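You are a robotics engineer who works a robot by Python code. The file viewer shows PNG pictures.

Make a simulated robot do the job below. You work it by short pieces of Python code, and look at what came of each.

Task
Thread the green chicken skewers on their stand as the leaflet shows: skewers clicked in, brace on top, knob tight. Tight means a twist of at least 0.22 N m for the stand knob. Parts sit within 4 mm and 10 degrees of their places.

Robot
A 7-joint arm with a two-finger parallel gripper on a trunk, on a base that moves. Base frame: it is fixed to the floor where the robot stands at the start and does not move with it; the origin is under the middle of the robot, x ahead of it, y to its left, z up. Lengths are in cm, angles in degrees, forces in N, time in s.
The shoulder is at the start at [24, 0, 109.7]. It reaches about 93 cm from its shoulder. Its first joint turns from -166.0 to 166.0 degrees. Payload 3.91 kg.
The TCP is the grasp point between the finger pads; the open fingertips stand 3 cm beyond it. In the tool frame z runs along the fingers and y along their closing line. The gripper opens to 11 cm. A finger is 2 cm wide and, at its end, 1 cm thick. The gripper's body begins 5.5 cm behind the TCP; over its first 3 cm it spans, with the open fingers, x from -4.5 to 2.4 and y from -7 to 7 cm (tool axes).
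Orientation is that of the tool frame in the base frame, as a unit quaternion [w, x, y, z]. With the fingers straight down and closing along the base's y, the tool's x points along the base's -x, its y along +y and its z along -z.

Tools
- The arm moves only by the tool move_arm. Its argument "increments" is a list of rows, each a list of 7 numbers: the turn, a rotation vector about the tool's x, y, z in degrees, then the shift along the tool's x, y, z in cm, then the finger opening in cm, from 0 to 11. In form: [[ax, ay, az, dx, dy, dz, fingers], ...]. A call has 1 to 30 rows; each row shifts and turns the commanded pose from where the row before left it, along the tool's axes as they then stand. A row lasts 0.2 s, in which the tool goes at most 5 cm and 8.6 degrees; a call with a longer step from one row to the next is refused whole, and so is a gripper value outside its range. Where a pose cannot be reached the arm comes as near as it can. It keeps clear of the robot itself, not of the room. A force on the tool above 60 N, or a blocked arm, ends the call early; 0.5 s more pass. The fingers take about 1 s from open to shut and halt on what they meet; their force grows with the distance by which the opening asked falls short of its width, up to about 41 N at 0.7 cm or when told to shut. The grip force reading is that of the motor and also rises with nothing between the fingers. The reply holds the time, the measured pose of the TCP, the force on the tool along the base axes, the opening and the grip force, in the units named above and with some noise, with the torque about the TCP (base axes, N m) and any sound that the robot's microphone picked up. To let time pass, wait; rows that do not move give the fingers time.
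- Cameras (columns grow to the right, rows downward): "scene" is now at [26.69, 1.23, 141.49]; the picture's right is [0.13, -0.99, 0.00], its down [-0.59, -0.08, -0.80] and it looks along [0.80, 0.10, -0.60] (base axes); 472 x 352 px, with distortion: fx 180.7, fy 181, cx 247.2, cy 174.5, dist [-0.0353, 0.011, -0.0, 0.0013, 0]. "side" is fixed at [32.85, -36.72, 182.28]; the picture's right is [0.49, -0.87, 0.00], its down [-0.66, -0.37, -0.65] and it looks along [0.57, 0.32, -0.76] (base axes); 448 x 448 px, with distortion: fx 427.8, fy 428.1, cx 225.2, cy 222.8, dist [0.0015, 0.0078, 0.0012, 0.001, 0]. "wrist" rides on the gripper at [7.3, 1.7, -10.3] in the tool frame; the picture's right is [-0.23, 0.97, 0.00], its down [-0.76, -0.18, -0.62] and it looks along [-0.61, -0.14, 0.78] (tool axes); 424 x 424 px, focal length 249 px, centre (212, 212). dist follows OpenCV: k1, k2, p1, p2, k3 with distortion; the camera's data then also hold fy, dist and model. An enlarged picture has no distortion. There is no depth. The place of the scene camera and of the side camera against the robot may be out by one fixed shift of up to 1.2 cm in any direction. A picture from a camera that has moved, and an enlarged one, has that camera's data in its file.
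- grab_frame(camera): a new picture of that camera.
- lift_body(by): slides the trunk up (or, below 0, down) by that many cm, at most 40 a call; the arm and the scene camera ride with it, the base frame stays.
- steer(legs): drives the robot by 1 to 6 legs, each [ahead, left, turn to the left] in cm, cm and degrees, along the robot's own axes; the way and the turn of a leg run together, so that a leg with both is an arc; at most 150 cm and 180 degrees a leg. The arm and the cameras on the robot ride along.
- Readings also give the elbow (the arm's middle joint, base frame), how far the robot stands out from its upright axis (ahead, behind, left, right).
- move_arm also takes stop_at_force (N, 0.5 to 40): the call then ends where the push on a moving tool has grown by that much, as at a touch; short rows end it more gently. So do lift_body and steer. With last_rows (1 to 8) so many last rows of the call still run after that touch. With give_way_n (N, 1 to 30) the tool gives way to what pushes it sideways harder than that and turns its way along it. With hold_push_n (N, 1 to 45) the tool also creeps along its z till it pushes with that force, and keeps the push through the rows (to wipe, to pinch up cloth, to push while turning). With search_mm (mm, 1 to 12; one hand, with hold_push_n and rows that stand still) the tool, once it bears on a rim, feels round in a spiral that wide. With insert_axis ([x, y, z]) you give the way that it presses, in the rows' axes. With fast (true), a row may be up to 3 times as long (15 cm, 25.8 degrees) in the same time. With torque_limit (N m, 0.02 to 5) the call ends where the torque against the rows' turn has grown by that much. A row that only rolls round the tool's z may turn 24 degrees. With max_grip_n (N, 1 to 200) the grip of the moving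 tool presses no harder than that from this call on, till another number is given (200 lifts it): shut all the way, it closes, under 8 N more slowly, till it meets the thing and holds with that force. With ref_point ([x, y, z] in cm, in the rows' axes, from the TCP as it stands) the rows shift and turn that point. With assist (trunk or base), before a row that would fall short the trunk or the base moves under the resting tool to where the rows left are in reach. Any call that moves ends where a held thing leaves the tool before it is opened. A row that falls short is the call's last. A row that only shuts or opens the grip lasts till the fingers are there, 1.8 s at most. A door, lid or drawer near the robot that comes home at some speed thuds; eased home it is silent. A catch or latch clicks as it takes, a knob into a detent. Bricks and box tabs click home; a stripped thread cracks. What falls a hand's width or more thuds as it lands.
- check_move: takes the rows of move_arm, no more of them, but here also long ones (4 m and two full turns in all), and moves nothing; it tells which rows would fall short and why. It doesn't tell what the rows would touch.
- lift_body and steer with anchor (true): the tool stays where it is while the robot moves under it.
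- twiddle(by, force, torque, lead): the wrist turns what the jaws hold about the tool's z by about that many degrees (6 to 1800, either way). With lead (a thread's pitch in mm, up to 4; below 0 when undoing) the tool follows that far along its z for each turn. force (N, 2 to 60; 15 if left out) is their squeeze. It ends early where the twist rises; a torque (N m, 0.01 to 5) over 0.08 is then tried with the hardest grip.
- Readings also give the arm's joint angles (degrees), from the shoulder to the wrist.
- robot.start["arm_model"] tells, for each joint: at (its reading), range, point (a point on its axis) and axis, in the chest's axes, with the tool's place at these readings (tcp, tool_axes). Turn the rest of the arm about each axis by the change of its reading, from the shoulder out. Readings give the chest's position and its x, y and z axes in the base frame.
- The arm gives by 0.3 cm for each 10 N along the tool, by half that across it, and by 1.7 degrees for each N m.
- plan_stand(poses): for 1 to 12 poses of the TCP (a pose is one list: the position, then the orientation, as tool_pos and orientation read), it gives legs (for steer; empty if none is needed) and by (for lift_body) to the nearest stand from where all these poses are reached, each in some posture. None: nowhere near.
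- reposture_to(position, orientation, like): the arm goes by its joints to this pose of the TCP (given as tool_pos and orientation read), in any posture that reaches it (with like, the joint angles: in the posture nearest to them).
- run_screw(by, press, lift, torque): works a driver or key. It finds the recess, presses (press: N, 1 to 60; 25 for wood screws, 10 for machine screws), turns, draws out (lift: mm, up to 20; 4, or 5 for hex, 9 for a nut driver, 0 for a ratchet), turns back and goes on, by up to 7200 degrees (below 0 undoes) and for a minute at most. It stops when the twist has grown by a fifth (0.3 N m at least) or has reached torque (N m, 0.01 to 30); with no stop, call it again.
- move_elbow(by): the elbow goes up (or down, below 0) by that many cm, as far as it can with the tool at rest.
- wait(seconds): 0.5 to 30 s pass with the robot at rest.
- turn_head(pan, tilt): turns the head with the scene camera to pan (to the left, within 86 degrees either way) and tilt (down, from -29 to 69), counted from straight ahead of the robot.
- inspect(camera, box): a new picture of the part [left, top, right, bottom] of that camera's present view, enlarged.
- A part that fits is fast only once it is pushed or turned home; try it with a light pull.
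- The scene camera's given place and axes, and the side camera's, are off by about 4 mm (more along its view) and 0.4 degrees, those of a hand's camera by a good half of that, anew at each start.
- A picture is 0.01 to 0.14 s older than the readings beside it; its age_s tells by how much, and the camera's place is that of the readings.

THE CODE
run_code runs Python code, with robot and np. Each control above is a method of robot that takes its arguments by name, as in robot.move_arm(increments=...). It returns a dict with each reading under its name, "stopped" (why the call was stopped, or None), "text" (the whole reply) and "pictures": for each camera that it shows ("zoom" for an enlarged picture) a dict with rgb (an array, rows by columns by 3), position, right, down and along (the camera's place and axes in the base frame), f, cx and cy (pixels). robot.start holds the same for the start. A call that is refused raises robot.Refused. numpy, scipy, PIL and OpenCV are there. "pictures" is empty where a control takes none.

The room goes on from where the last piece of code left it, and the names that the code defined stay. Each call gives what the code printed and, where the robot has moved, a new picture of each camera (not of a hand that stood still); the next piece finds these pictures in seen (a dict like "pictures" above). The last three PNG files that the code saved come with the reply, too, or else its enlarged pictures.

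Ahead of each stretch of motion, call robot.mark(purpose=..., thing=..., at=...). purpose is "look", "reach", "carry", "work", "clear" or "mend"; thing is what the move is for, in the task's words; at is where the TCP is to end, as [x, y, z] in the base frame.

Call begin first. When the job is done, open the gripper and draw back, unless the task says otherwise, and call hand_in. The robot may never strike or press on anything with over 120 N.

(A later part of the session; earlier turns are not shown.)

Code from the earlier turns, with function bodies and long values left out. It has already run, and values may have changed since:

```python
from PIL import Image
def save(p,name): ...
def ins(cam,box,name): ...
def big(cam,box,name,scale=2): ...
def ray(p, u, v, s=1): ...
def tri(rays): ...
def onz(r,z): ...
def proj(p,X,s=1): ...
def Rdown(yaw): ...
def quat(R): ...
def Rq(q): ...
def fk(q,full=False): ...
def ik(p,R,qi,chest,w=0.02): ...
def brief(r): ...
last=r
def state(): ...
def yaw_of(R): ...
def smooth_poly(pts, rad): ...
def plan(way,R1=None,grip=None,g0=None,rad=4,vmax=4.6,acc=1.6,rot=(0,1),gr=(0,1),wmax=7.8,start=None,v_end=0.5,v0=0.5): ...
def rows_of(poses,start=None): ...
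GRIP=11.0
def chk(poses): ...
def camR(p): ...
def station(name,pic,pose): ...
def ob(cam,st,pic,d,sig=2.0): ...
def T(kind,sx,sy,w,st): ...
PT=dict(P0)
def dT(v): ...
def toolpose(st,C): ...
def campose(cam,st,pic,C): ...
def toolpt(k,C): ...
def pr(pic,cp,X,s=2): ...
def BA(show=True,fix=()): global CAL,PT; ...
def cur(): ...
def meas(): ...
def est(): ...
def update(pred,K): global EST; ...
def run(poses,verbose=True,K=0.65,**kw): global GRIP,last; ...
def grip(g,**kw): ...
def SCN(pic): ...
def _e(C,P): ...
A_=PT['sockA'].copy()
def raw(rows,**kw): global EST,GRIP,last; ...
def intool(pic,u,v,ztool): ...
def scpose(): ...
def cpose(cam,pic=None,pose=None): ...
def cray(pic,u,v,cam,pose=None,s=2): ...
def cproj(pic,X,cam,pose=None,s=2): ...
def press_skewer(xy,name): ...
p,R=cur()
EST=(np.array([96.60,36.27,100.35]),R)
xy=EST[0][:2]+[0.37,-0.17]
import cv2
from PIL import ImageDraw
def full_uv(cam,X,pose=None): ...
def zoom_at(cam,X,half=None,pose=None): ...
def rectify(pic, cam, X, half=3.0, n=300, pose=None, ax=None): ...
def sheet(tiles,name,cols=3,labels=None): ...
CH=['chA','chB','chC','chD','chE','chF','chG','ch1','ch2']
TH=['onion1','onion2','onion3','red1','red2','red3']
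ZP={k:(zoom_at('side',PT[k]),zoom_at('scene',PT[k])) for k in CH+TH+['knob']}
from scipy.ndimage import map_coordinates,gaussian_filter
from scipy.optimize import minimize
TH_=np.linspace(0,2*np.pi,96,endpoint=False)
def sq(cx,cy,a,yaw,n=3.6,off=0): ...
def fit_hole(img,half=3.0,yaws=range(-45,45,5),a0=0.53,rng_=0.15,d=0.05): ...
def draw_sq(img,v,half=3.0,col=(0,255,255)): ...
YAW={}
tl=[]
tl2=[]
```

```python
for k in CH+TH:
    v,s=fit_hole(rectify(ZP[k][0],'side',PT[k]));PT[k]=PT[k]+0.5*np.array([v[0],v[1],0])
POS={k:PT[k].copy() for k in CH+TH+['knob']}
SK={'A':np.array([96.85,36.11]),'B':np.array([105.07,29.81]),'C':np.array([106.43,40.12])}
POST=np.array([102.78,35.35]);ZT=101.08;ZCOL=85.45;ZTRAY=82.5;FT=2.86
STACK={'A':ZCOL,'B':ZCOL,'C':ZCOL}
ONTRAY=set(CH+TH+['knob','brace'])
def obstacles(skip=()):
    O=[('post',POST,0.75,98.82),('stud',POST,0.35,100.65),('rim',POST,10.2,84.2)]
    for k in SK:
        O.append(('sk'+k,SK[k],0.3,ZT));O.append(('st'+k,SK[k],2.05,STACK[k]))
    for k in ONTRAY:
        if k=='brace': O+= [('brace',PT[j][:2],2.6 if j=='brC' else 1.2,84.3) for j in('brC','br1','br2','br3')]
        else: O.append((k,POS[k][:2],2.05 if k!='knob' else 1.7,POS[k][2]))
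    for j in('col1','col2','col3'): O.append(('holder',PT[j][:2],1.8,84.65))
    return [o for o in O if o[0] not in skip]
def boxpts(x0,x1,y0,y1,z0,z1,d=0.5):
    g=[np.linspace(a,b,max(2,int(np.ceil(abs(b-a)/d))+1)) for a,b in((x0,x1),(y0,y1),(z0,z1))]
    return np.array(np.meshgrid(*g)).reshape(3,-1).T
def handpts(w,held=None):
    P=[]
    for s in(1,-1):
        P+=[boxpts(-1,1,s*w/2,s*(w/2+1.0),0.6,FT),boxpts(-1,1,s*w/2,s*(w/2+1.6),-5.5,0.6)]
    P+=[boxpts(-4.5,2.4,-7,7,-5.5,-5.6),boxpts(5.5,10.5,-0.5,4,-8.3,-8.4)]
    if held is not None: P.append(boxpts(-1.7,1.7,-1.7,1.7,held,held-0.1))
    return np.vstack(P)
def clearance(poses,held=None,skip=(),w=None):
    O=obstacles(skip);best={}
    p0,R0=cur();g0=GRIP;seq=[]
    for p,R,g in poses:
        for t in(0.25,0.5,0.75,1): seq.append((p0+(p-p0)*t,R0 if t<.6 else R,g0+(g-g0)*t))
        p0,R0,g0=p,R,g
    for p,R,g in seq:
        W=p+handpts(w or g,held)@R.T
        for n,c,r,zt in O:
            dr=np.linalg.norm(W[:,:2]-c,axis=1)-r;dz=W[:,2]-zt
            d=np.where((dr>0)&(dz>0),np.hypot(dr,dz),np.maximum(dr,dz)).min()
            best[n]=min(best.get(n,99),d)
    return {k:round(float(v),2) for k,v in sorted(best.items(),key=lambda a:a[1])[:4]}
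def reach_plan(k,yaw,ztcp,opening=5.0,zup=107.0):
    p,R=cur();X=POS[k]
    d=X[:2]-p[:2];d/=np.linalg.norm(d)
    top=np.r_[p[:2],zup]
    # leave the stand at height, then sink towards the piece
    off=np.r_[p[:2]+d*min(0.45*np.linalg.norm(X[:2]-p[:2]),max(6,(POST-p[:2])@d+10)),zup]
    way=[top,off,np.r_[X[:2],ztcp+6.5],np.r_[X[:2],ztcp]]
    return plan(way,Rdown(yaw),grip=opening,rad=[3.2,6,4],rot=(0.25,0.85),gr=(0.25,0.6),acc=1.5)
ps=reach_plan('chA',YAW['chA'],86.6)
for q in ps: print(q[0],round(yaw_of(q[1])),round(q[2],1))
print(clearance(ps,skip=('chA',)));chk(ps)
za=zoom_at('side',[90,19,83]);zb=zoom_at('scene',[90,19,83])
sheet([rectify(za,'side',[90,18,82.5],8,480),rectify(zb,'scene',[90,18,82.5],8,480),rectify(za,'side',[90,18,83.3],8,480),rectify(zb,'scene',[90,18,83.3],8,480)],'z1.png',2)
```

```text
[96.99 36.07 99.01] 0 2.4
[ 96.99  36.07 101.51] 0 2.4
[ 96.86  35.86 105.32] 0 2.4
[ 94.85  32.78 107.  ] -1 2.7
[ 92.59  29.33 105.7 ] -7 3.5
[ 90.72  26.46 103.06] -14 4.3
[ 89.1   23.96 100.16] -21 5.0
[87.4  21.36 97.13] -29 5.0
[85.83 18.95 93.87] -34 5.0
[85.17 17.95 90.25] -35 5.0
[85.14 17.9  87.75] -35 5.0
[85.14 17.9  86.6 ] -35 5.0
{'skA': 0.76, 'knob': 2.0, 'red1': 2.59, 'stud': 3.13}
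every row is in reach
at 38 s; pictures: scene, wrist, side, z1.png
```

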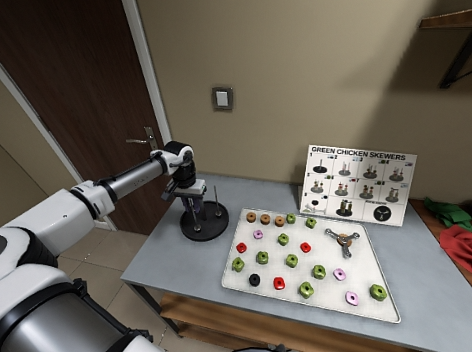

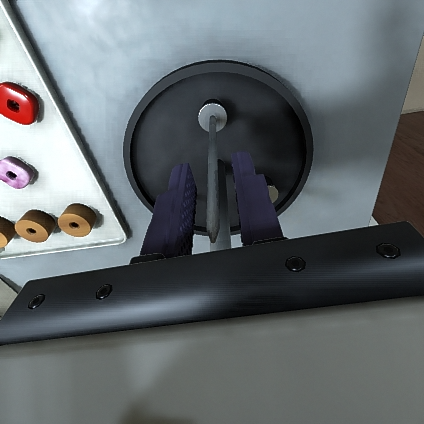

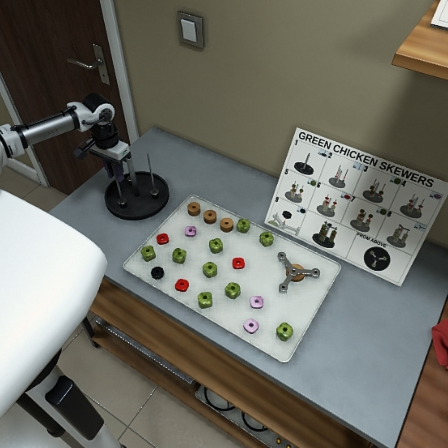

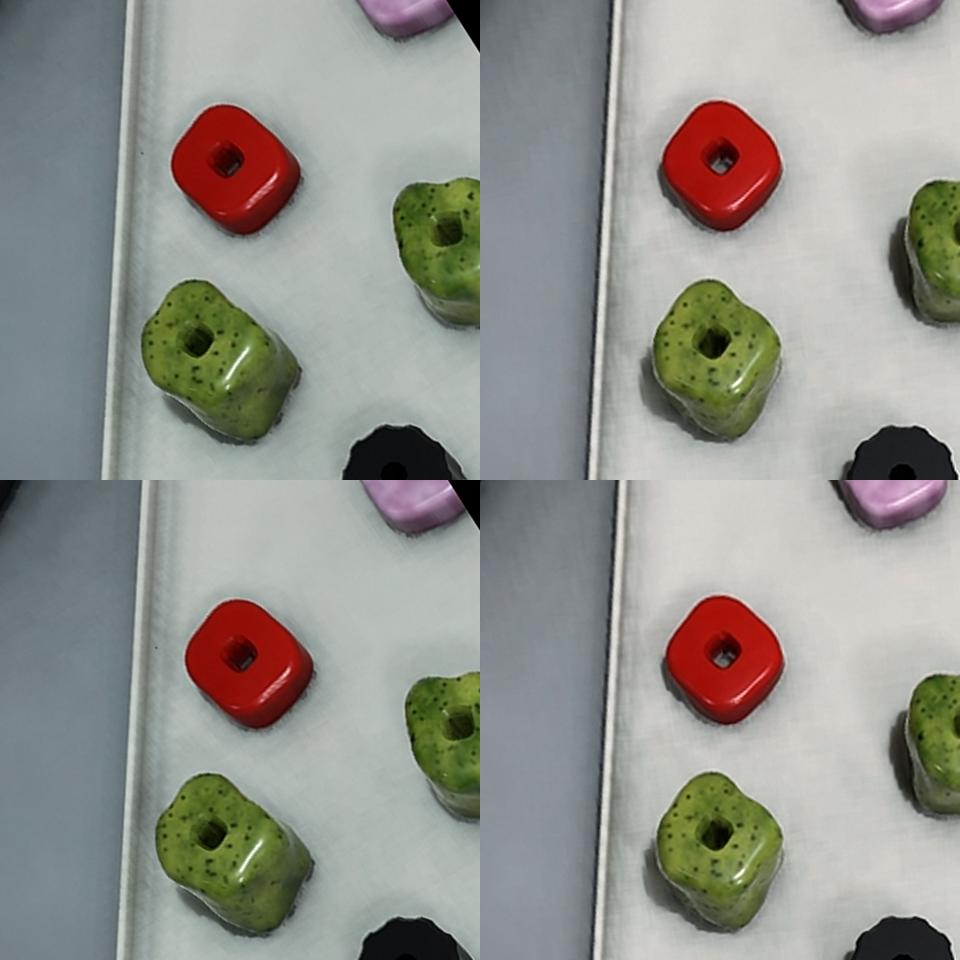

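```python
TOOLP=(np.zeros(3),np.eye(3))
def hole_in_tool(ztop,guess=(0,0),rng_=0.45,yaws=range(-20,21,5)):
    # rectified wrist view of a piece's top face, in the tool frame; picture up = -x(tool), left = +y(tool)
    X=np.array([guess[0],guess[1],ztop])
    pic=zoom_at('wrist',X,half=60,pose=TOOLP)
    im=rectify(pic,'wrist',X,pose=TOOLP,ax=(np.array([-1.,0,0]),np.array([0,1.,0])))
    v,s=fit_hole(im,yaws=yaws,rng_=rng_)
    return X+np.array([-v[0],v[1],0]),v,s,draw_sq(im,v)
robot.mark(purpose='reach',thing='green chicken piece',at=[*POS['chA'][:2],86.6])
r=run(ps)
p,R=cur();h,v,s,im=hole_in_tool(p[2]-POS['chA'][2]);print(h,v,s,p+R@h,POS['chA'])
sheet([im],'z1.png',1)
s11=big('side',[98,135,178,215],'z2.png')
c11=big('scene',[168,175,248,235],'z3.png')
```

```text
{'stopped': None, 'time': 41.1, 'tool_pos': [85.27, 17.56, 86.45], 'force': [0.6, 0.2, 0.6], 'wrist_torque': [0.0, -0.02, 0.03], 'grip_width': 5.01, 'finger_force': 0.1, 'joint angles': [-78.5, 92.9, 106.2, 133.9, -80.6, -76.2, -20.8], 'elbow': [62.8, 44.69, 116.07]}
   rows 12 meas-target [ 0.13 -0.3  -0.17] [-0.05 -0.28  0.07] EST [85.23 17.71 86.49]
[0.2  0.25 1.18] [-0.2   0.25  0.53  7.6 ] 0.9266636178912862 [85.21 18.02 85.31] [85.14 17.9  85.31]
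at 41 s; pictures: scene, wrist, side, z1.png, z2.png, z3.png
```

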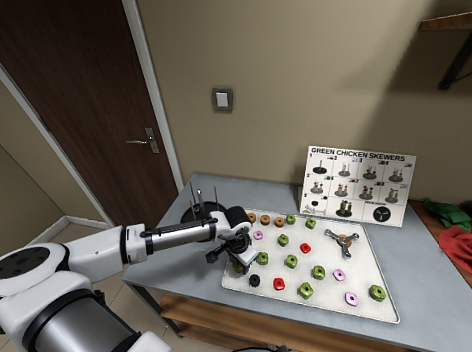

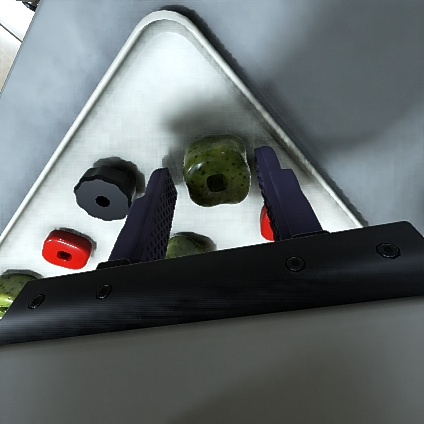

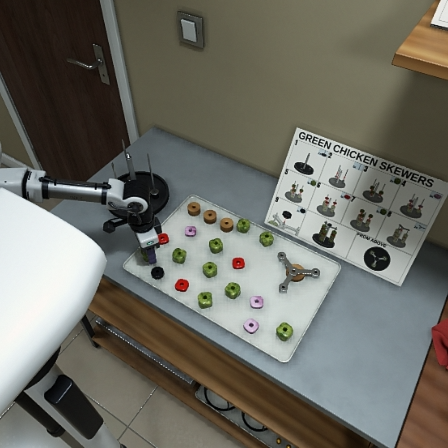

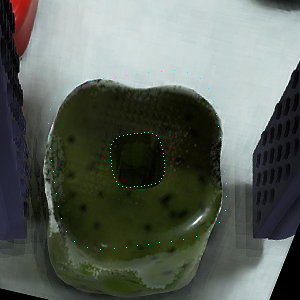

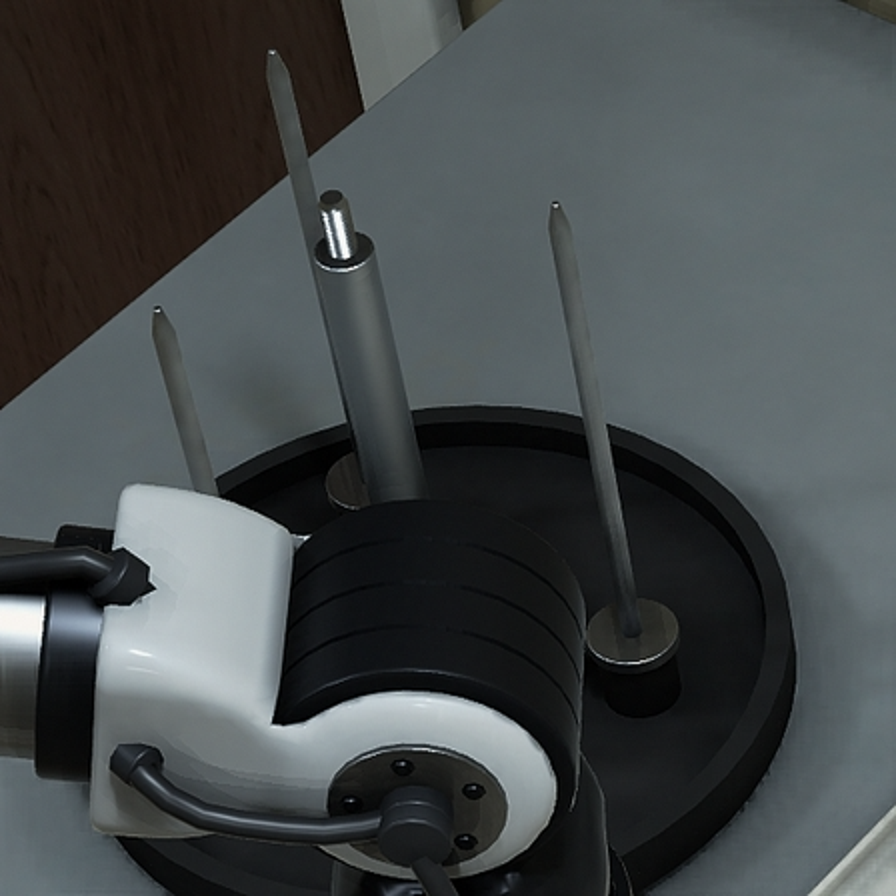

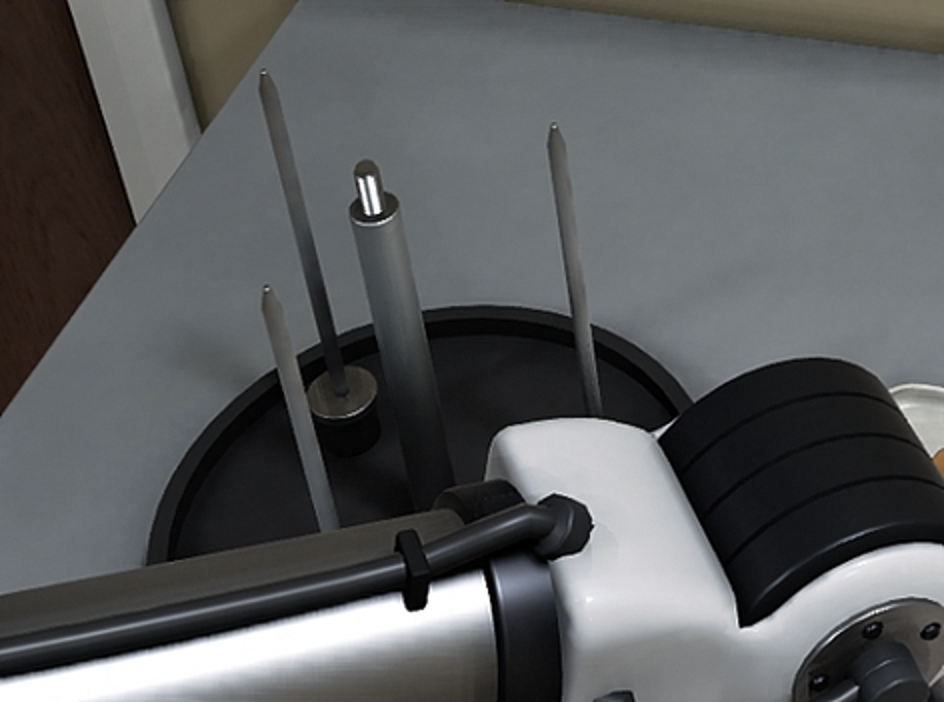

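```python
du=np.array([365.5,166])-cproj(c11,PT['post_top'],'scene');ds=np.array([331,197])-cproj(s11,PT['post_top'],'side');print(du,ds)
for k,(a,b) in {'A':((157,309),(266,288)),'B':((556,205),(554,125)),'C':((272,52),(264,71))}.items():
    print(k,tri([cray(s11,*(np.array(a)-ds),'side'),cray(c11,*(np.array(b)-du),'scene')]),onz(cray(s11,*(np.array(a)-ds),'side'),ZT),SK[k])
_run=run
def run(poses,verbose=True,K=0.9,**kw): return _run(poses,verbose,K,**kw)
def close_on(h,force=12,dyaw=0,dz=0):
    p,R=cur();g=p+R@np.array([h[0],h[1],0]);g[2]=p[2]+dz
    R1=Rdown(yaw_of(R)+dyaw)
    return run([(g,R1,4.3),(g,R1,0)],max_grip_n=force)
r=close_on(h,dyaw=2)
```

```text
[1.67 4.91] [-0.86 -0.04]
A (array([ 96.9 ,  36.2 , 100.94]), [np.float64(0.0007928533616356293), np.float64(0.0007928533616068687)]) [ 96.79  36.08 101.08] [96.85 36.11]
B (array([105.17,  29.85, 100.94]), [np.float64(0.026096064076131176), np.float64(0.026096064076132703)]) [105.01  29.71 101.08] [105.07  29.81]
C (array([106.44,  40.1 , 101.02]), [np.float64(0.02240361153268939), np.float64(0.022403611532666595)]) [106.36  40.01 101.08] [106.43  40.12]
{'stopped': None, 'time': 42.8, 'tool_pos': [85.08, 18.04, 86.65], 'force': [0.4, -0.4, -0.1], 'wrist_torque': [-0.01, -0.03, -0.01], 'grip_width': 3.53, 'finger_force': 10.6, 'joint angles': [-79.2, 92.9, 105.9, 133.8, -81.2, -76.5, -22.0], 'elbow': [62.69, 44.55, 115.94]}
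   rows 2 meas-target [-0.04 -0.02  0.14] [-0.12  0.15  0.03] EST [85.17 18.01 86.62]
at 43 s; pictures: scene, wrist, side
```

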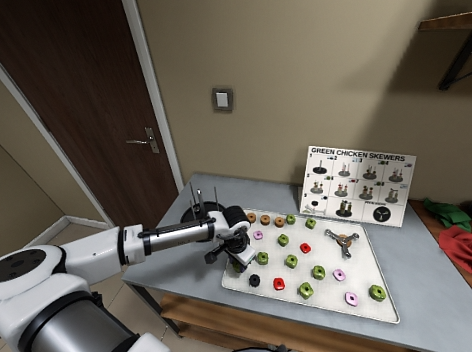

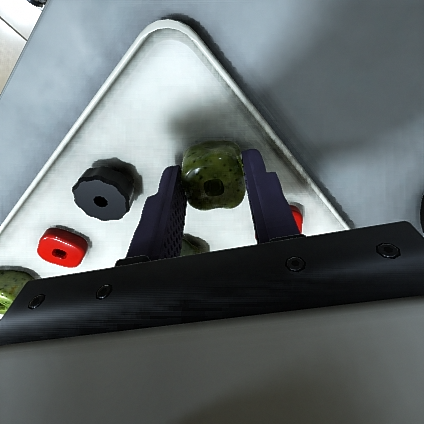

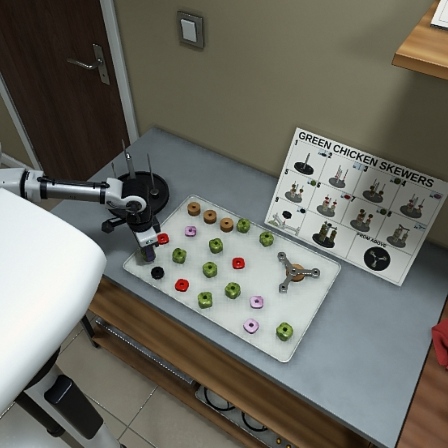

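```python
ZT=101.0;YF=-7.3
HELD={}
def note_held(k):
    p,R=cur();zt=p[2]-POS[k][2];h,v,s,im=hole_in_tool(zt,rng_=0.3)
    H=2.8 if k.startswith('ch') else 1.2
    HELD.update(k=k,h=h,zt=zt,zb=zt+H,H=H,w=last['grip_width']);ONTRAY.discard(k)
    print('held',k,h,v,round(s,2));return im
def carry_plan(sk,gap=1.3,yaw=None):
    p,R=cur();R1=Rdown(YF if yaw is None else yaw);h=HELD['h']
    end=np.r_[SK[sk]-(R1@np.array([h[0],h[1],0]))[:2],ZT+gap+HELD['zb']]
    zc=ZT+2.2+HELD['zb']
    d=end[:2]-p[:2];L=np.linalg.norm(d);d/=L
    # be at height before the first tip is near
    s0=min((c-p[:2])@d for c in list(SK.values())+[POST] if abs(np.cross(np.r_[d,0],np.r_[c-p[:2],0])[2])<7.5)-5.0
    s0=min(s0,L-5)
    way=[np.r_[p[:2],p[2]+6.5],np.r_[p[:2]+d*s0,zc+0.8],np.r_[end[:2]-d*1.0,zc],end]
    if L-s0<6: way.pop(2)
    return plan(way,R1,rad=[4,5,2][:len(way)-1],rot=(0.15,0.8),acc=1.3,v_end=0.3)
im=note_held('chA')
ps=carry_plan('C')
for q in ps: print(q[0],round(yaw_of(q[1])),round(q[2],1))
cl=clearance(ps,held=HELD['zb'],w=HELD['w']);print(cl)
if min(cl.values())>0.9:
    robot.mark(purpose='carry',thing='green chicken piece',at=[*SK['C'],96.2])
    r=run(ps)
    h,v,s,im2=hole_in_tool(HELD['zt'],rng_=0.3);print(h,v,s)
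    sheet([im,im2],'z1.png',2)
    s12=big('side',[85,100,165,180],'z2.png')
    c12=big('scene',[160,150,240,210],'z3.png')
```

```text
held chA [-0.13 -0.01  1.3 ] [ 0.13 -0.01  0.55 -9.03] 0.95
[85.17 18.01 87.65] -33 0.0
[85.19 18.03 89.81] -33 0.0
[85.74 18.61 93.  ] -33 0.0
[87.53 20.48 96.28] -30 0.0
[89.7  22.76 99.2 ] -26 0.0
[ 91.88  25.03 102.12] -21 0.0
[ 94.06  27.32 105.04] -16 0.0
[ 96.6   29.98 107.2 ] -12 0.0
[ 99.52  33.04 107.82] -8 0.0
[102.36  36.02 107.58] -7 0.0
[104.51  38.26 107.39] -7 0.0
[105.82  39.64 106.88] -7 0.0
[106.31  40.14 106.4 ] -7 0.0
{'skC': 1.3, 'red1': 2.44, 'stud': 2.72, 'knob': 2.84}
{'stopped': None, 'time': 45.9, 'tool_pos': [106.24, 40.32, 106.45], 'force': [0.7, 0.0, 0.1], 'wrist_torque': [0.04, 0.0, 0.02], 'grip_width': 3.53, 'finger_force': 10.6, 'joint angles': [-65.3, 104.0, 90.6, 70.3, -103.5, -94.1, 2.1], 'elbow': [69.95, 40.32, 123.22]}
   rows 13 meas-target [-0.12  0.13  0.06] [-0.06 -0.15  0.01] EST [106.2   40.26 106.46]
[-0.06  0.02  1.3 ] [ 0.06  0.02  0.52 -2.24] 0.7174994425235551
at 46 s; pictures: scene, wrist, side, z1.png, z2.png, z3.png
```

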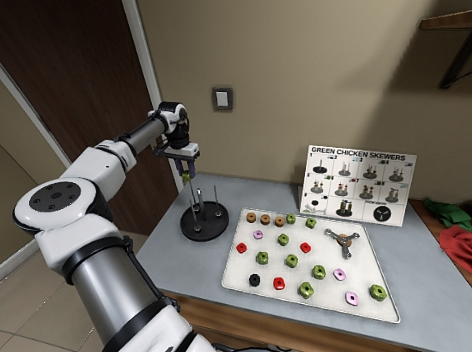

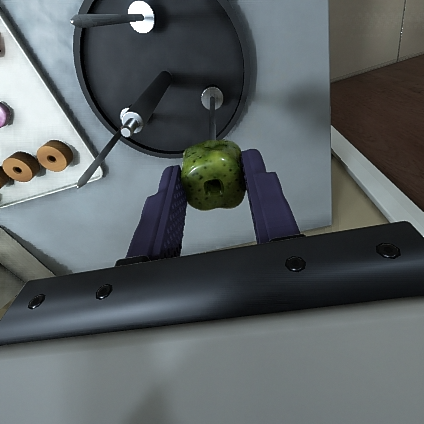

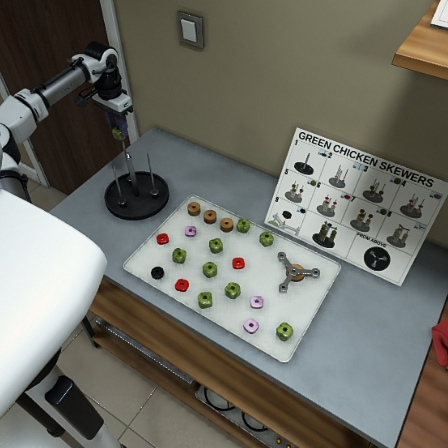

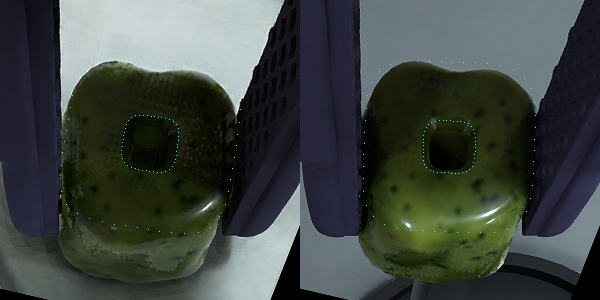

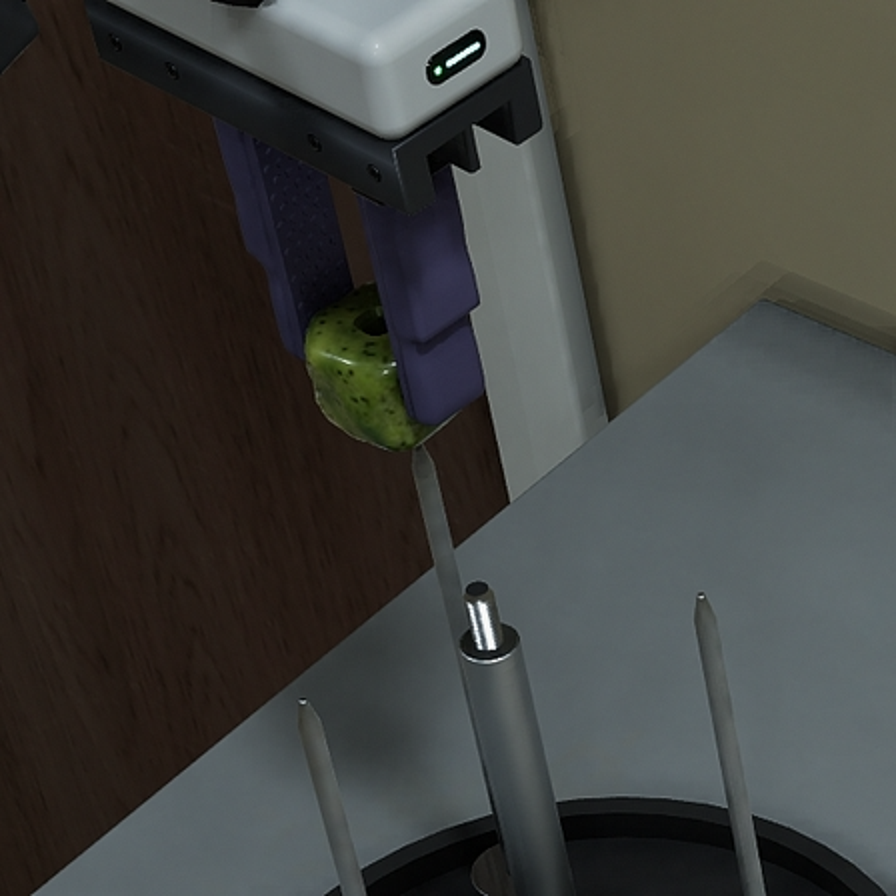

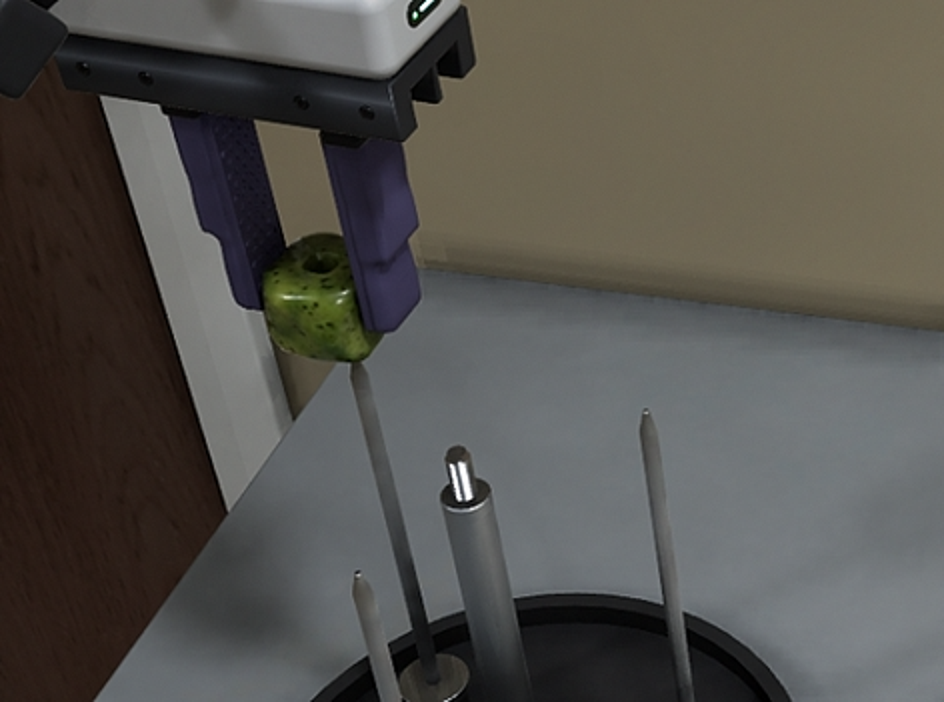

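```python
def fixed_tri(sp,suv,sref,cp,cuv,cref):
    ds=np.array(sref)-cproj(sp,PT['post_top'],'side');dc=np.array(cref)-cproj(cp,PT['post_top'],'scene')
    return tri([cray(sp,*(np.array(suv)-ds),'side'),cray(cp,*(np.array(cuv)-dc),'scene')])
print('hole fixed',fixed_tri(s12,(372,321),(477,588),c12,(321,262),(457,452)))
p,R=cur();print('hole by EST',p+R@h,SK['C'])
def ref_tiles(names,half=1.0,n=200):
    T_=[]
    for k in names:
        X=PT['post_top'] if k=='stud' else (np.r_[SK[k[-1]],ZT] if k[0]=='t' else np.r_[SK[k[-1]],ZCOL])
        u,v=full_uv('wrist',X)
        if not(5<u<419 and 5<v<300): T_.append(np.zeros((n,n,3),np.uint8));continue
        im=rectify(zoom_at('wrist',X),'wrist',X,half if k[0]!='c' else 2*half,n)
        c=n//2;im[c,:c-25]=(255,0,0);im[c,c+25:]=(255,0,0);im[:c-25,c]=(255,0,0);im[c+25:,c]=(255,0,0);T_.append(im)
    return T_
N=['stud','tA','tB','cA','cB','cC'];sheet(ref_tiles(N,n=300),'z1.png',3,N)
```

```text
hole fixed (array([105.86,  40.14, 105.35]), [np.float64(0.023296951028456685), np.float64(0.023296951028457344)])
hole by EST [106.26  40.27 105.16] [106.43  40.12]
at 46 s; pictures: z1.png
```

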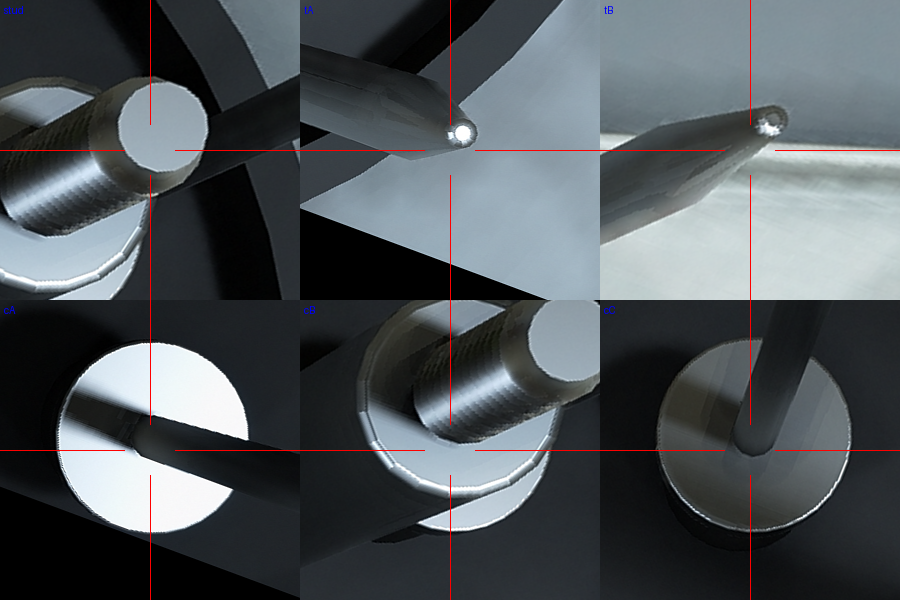

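```python
def shift_est(dx,dy,dz=0):
    global EST
    EST=(EST[0]+[dx,dy,dz],EST[1])
shift_est(-0.15,0.09)
HELD['h']=h=np.array([-0.06,0.02,1.3])
def tcp_for(sk,z,yaw=None):
    R1=Rdown(YF if yaw is None else yaw);h=HELD['h'];return np.r_[SK[sk]-(R1@np.array([h[0],h[1],0]))[:2],z],R1
print(cur()[0],tcp_for('C',105.4)[0])
r=run([(*tcp_for('C',105.9),0),(*tcp_for('C',105.45),0)])
sheet(ref_tiles(N,n=300),'z1.png',3,N)
```

```text
[106.05  40.35 106.46] [106.37  40.11 105.4 ]
{'stopped': None, 'time': 46.6, 'tool_pos': [106.33, 40.11, 105.6], 'force': [0.9, 0.5, 0.3], 'wrist_torque': [-0.01, 0.02, -0.01], 'grip_width': 3.53, 'finger_force': 10.7, 'joint angles': [-64.9, 103.3, 91.1, 70.7, -102.6, -93.4, 1.4], 'elbow': [70.45, 40.07, 123.04]}
   rows 2 meas-target [0.01 0.01 0.07] [ 0.45 -0.05 -0.03] EST [106.38  40.12 105.52]
at 47 s; pictures: scene, wrist, side, z1.png
```

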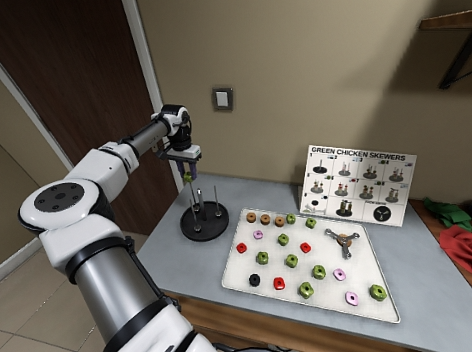

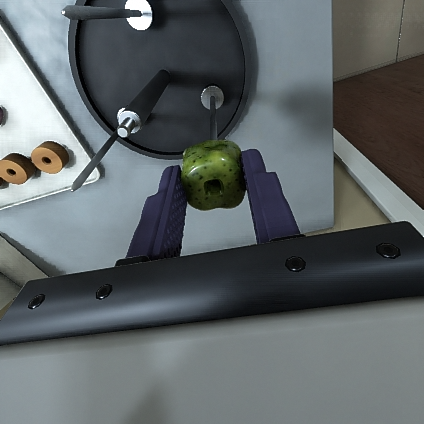

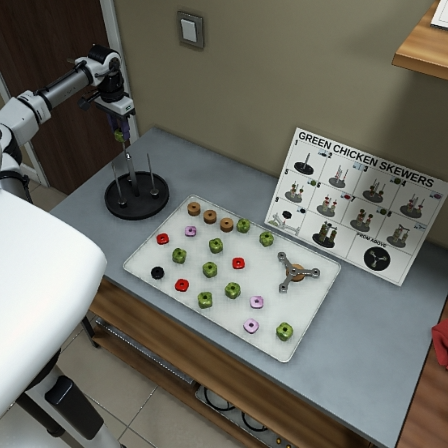

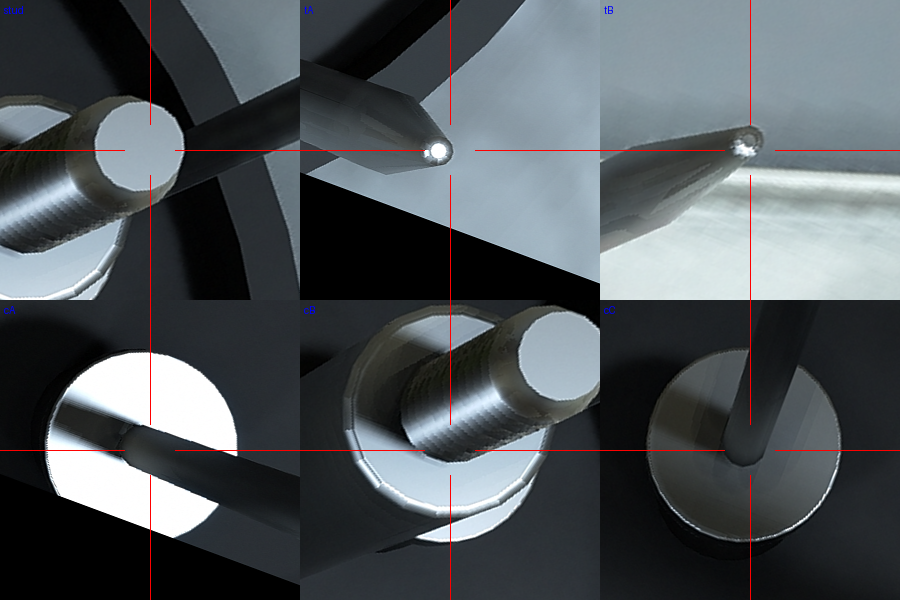

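```python
shift_est(-0.03,-0.06)
robot.mark(purpose='work',thing='green chicken piece',at=[*SK['C'],96.25])
ps=[(*tcp_for('C',z),0) for z in (105.1,104.65,104.2,103.7)]
r=run(ps,stop_at_force=5)
if not r['stopped'] and abs(r['force'][2])<3:
    p,R=cur()
    r=run(plan([tcp_for('C',96.3)[0]],Rdown(YF),vmax=2.0,acc=0.8,v_end=0.3))
w13=big('wrist',[130,100,300,290],'z1.png')
s13=big('side',[85,110,165,190],'z2.png')
c13=big('scene',[160,160,240,220],'z3.png')
```

```text
{'stopped': None, 'time': 47.7, 'tool_pos': [106.4, 40.16, 103.65], 'force': [-0.5, -0.1, -1.1], 'wrist_torque': [0.05, 0.05, 0.03], 'grip_width': 3.53, 'finger_force': 10.5, 'joint angles': [-65.0, 101.5, 91.5, 71.1, -101.5, -92.4, 1.3], 'elbow': [70.53, 40.35, 121.99]}
   rows 4 meas-target [ 0.11 -0.01 -0.1 ] [-0.14  0.14  0.  ] EST [106.47  40.1  103.61]
{'stopped': None, 'time': 49.4, 'tool_pos': [106.37, 39.97, 96.46], 'force': [-0.5, 2.4, 1.4], 'wrist_torque': [0.04, 0.04, -0.01], 'grip_width': 3.53, 'finger_force': 10.2, 'joint angles': [-65.5, 95.5, 94.9, 73.5, -96.6, -87.0, -0.2], 'elbow': [70.48, 41.19, 118.52]}
   rows 6 meas-target [ 0.01 -0.14  0.08] [0.09 0.01 0.  ] EST [106.37  39.98  96.37]
at 49 s; pictures: scene, wrist, side, z1.png, z2.png, z3.png
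```

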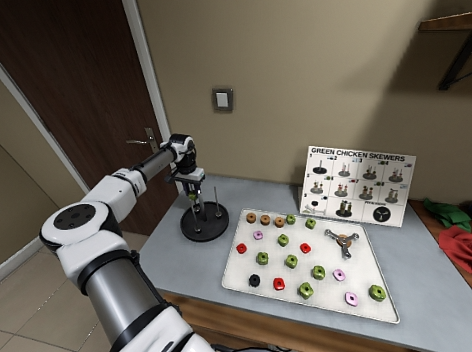

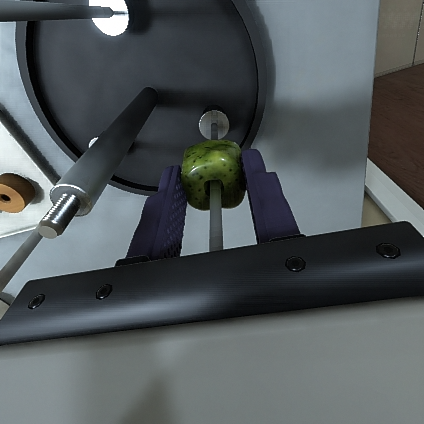

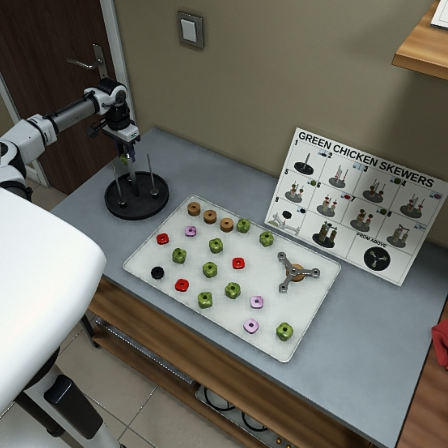

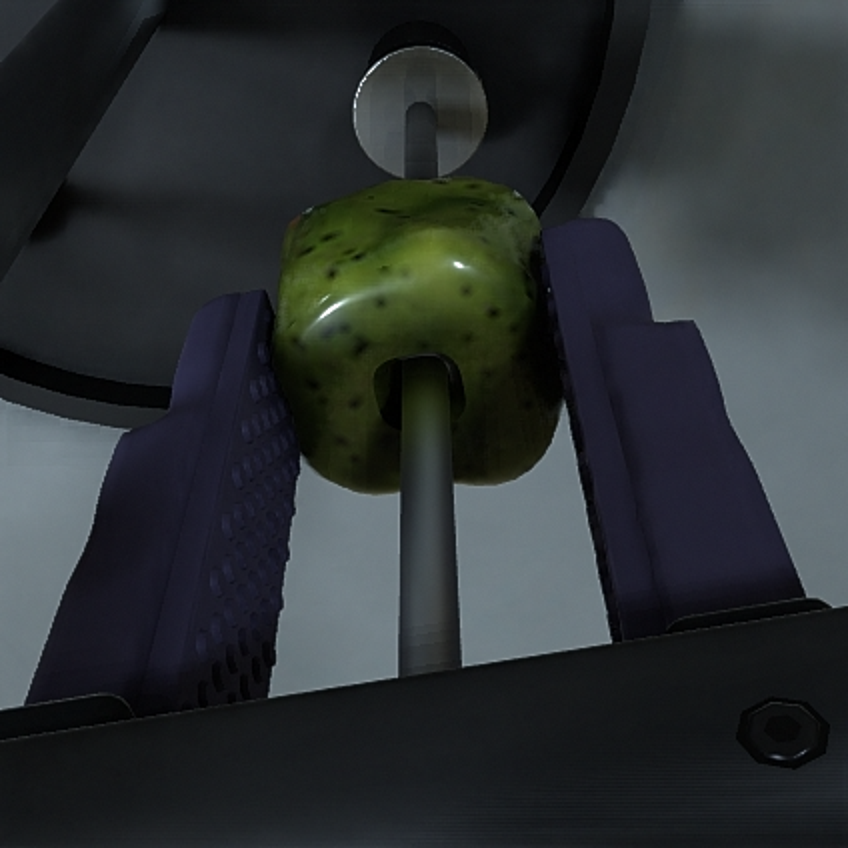

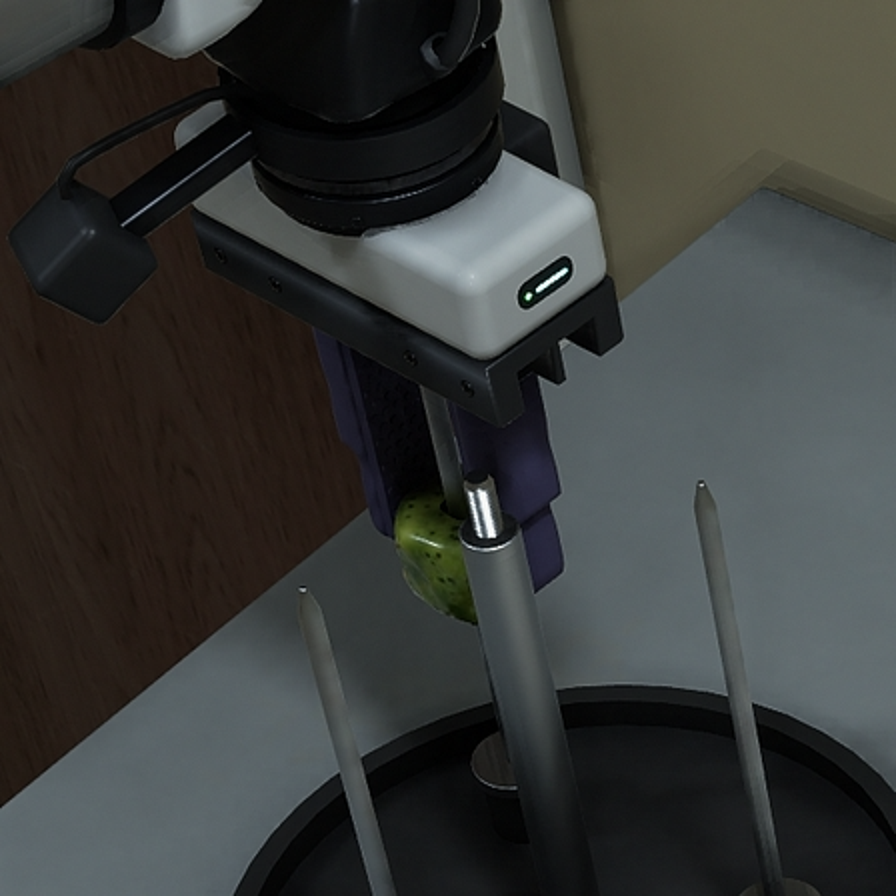

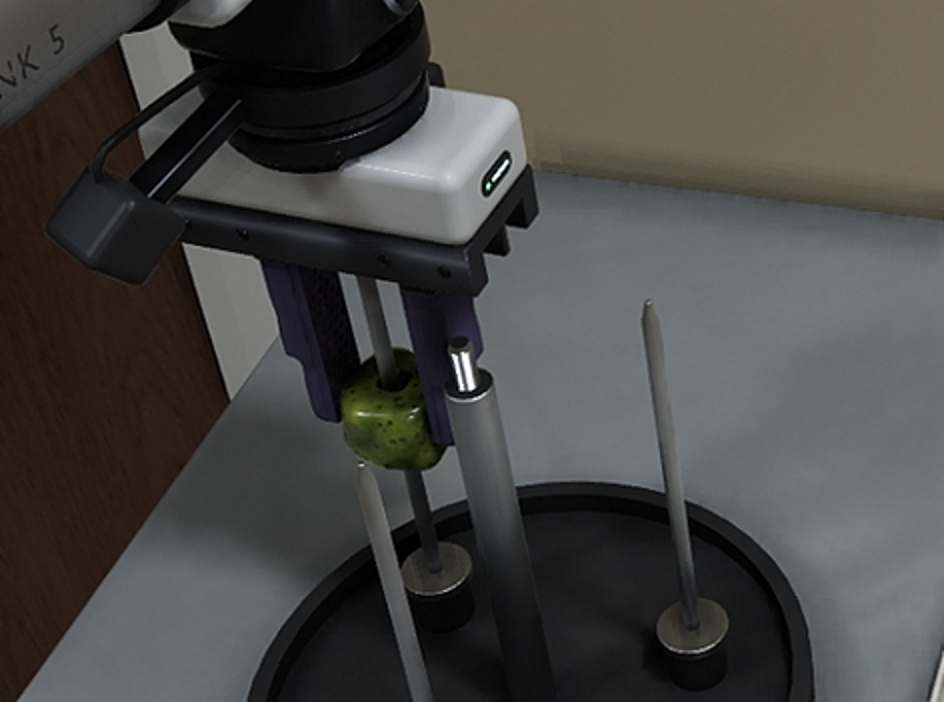

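```python
robot.mark(purpose='clear',thing='green chicken piece',at=[*SK['C'],106])
p,R=cur();r=run([(p,R,4.8)])
print(r['text'])
c13=big('scene',[168,175,248,235],'z3.png')
```

```text
{'stopped': None, 'time': 50.1, 'tool_pos': [106.46, 39.84, 96.42], 'force': [-0.7, 0.2, -0.6], 'wrist_torque': [0.03, 0.0, -0.04], 'grip_width': 4.84, 'finger_force': 0.1, 'joint angles': [-65.5, 95.5, 94.9, 73.8, -96.6, -86.9, -0.3], 'elbow': [70.48, 41.19, 118.52]}
  >> ['mean force: [-0.06, 1.01, 0.2]']
   rows 1 meas-target [ 0.09 -0.13  0.04] [-0.   -0.05 -0.05] EST [106.46  39.86  96.4 ]
time: 50.1
tool_pos: [106.46, 39.84, 96.42]
orientation: [0.0, 0.064, 0.998, 0.001]
force: [-0.7, 0.2, -0.6]
mean force: [-0.06, 1.01, 0.2]
wrist_torque: [0.03, 0.0, -0.04]
grip_width: 4.84
finger_force: 0.1
joint angles: [-65.5, 95.5, 94.9, 73.8, -96.6, -86.9, -0.3]
elbow: [70.48, 41.19, 118.52]
joints allow a turn about the tool's z of: [170.0, -170.0]
trunk travel left (down, up): [-66.5, 1.8]
robot x, y, heading: [28.42, 9.96, 0.1]
stands out: [82.8, 34.0, 38.0, 34.0]
chest position: [42.52, 9.92, 115.17]
chest axes: [[1.0, 0.0028, 0.0], [-0.0028, 1.0, 0.0], [0.0, 0.0, 1.0]]
head pan, tilt: [7.2, 36.7]
at 50 s; pictures: scene, wrist, side, z3.png
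```

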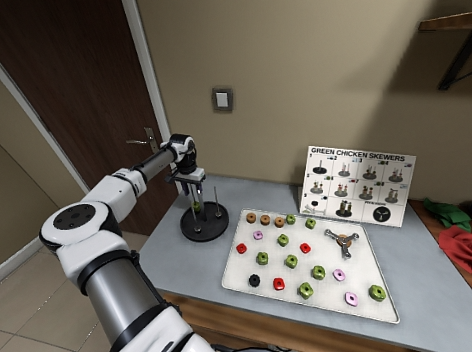

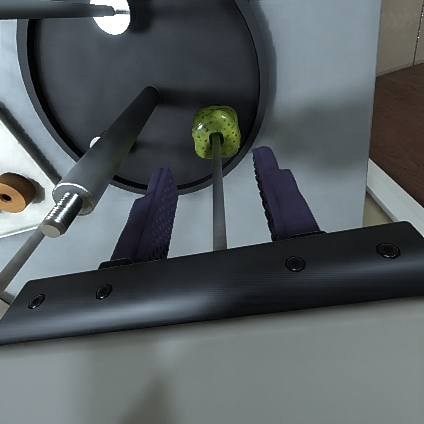

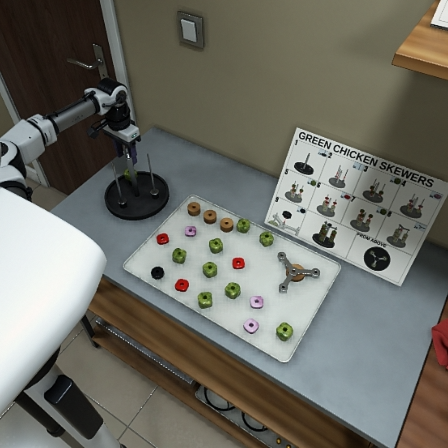

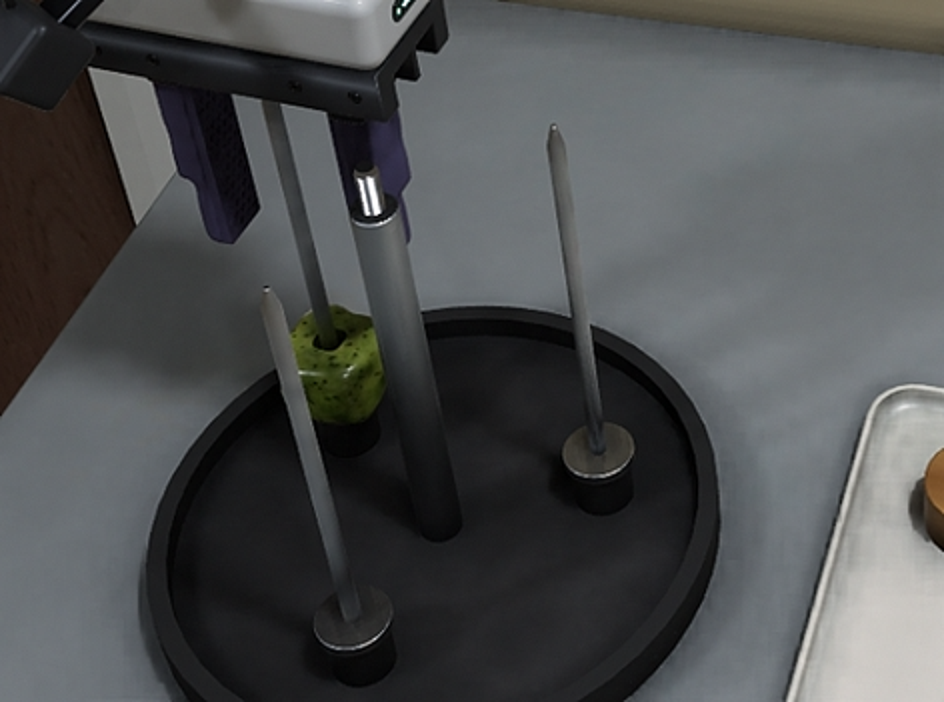

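```python
STACK['C']+=2.8
def fetch(k,sk,name,yaw=None,opening=5.0,zt=None,stop_before_close=False):
    thin=not k.startswith('ch')
    ztcp=zt or (85.85 if thin else 86.7)
    yaw=YAW[k] if yaw is None else yaw
    ps=reach_plan(k,yaw,ztcp,opening)
    cl=clearance(ps,skip=(k,));print('reach clearance',cl,len(ps))
    t=robot.check_move(increments=rows_of(ps))['text']
    if min(cl.values())<0.55 or 'every row is in reach' not in t: print('NOT MOVED',t);return None
    robot.mark(purpose='reach',thing=name,at=[*POS[k][:2],ztcp])
    r=run(ps)
    if r['stopped']: return None
    p,R=cur();h,v,s,im=hole_in_tool(p[2]-POS[k][2]);print('before grip',h,v,round(s,2))
    if s<0.6 or stop_before_close or np.abs(h[:2]).max()>0.6:
        sheet([im],'z1.png',1);print('CHECK');return None
    return take(k,sk,name,h,ztcp,[im])
def take(k,sk,name,h,ztcp,ims):
    thin=not k.startswith('ch')
    r=close_on(h,dz=(ztcp-0.1 if thin else ztcp)-cur()[0][2])
    if not(2.9<r['grip_width']<3.8): print('GRIP?');return None
    ims.append(note_held(k));HELD['name']=name
    return bring(sk,ims)
def bring(sk,ims):
    ps=carry_plan(sk,gap=1.1)
    cl=clearance(ps,held=HELD['zb'],w=HELD['w']);print('carry clearance',cl,len(ps))
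    t=robot.check_move(increments=rows_of(ps))['text']
    if min(cl.values())<0.6 or 'every row is in reach' not in t: print('NOT MOVED',t);return None
    robot.mark(purpose='carry',thing=HELD['name'],at=[*SK[sk],float(ps[-1][0][2])])
    r=run(ps);HELD['sk']=sk
    h,v,s,im2=hole_in_tool(HELD['zt'],rng_=0.3);print('at hover',h,v,round(s,2));HELD['h2']=h
    sheet(ims+[im2],'z1.png',3)
    sheet(ref_tiles(N,n=300),'z2.png',3,N)
    return True
fetch('chB','B','green chicken piece')
```

```text
reach clearance {'skC': 1.19, 'post': 1.52, 'stud': 1.57, 'skB': 3.08} 15
{'stopped': None, 'time': 53.5, 'tool_pos': [88.73, 9.69, 86.86], 'force': [0.3, -0.4, 0.3], 'wrist_torque': [0.01, 0.0, -0.02], 'grip_width': 4.93, 'finger_force': 0.0, 'joint angles': [-61.5, 98.5, 106.9, 129.5, -85.7, -71.6, -76.2], 'elbow': [72.25, 39.95, 118.86]}
   rows 15 meas-target [ 0.02 -0.03  0.13] [-0.01 -0.15 -0.17] EST [88.77  9.69 86.82]
before grip [0.1  0.04 1.5 ] [-0.1   0.04  0.52 -1.23] 0.74
{'stopped': None, 'time': 54.9, 'tool_pos': [88.72, 9.86, 86.81], 'force': [0.1, 0.5, 0.3], 'wrist_torque': [-0.02, 0.01, 0.0], 'grip_width': 3.58, 'finger_force': 10.6, 'joint angles': [-61.6, 98.4, 107.0, 129.4, -85.9, -71.7, -75.9], 'elbow': [72.2, 39.94, 118.9]}
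   rows 2 meas-target [ 0.04  0.09 -0.02] [-0.01  0.24 -0.02] EST [88.7   9.8  86.68]
held chB [-0.   -0.02  1.37] [ 0.   -0.02  0.52  1.03] 0.71
carry clearance {'skB': 1.1, 'stud': 3.66, 'red1': 3.75, 'knob': 3.9} 11
{'stopped': None, 'time': 57.5, 'tool_pos': [104.79, 30.02, 106.28], 'force': [0.0, 0.1, -0.4], 'wrist_torque': [-0.01, 0.02, 0.0], 'grip_width': 3.53, 'finger_force': 10.5, 'joint angles': [-65.2, 105.1, 88.8, 86.3, -105.0, -92.0, -14.2], 'elbow': [70.14, 40.05, 124.45]}
   rows 11 meas-target [-0.23  0.19  0.05] [-0.08 -0.14  0.13] EST [104.87  30.01 106.31]
at hover [ 0.05 -0.    1.37] [-0.05 -0.    0.45 21.86] 0.87
at 58 s; pictures: scene, wrist, side, z1.png, z2.png
```

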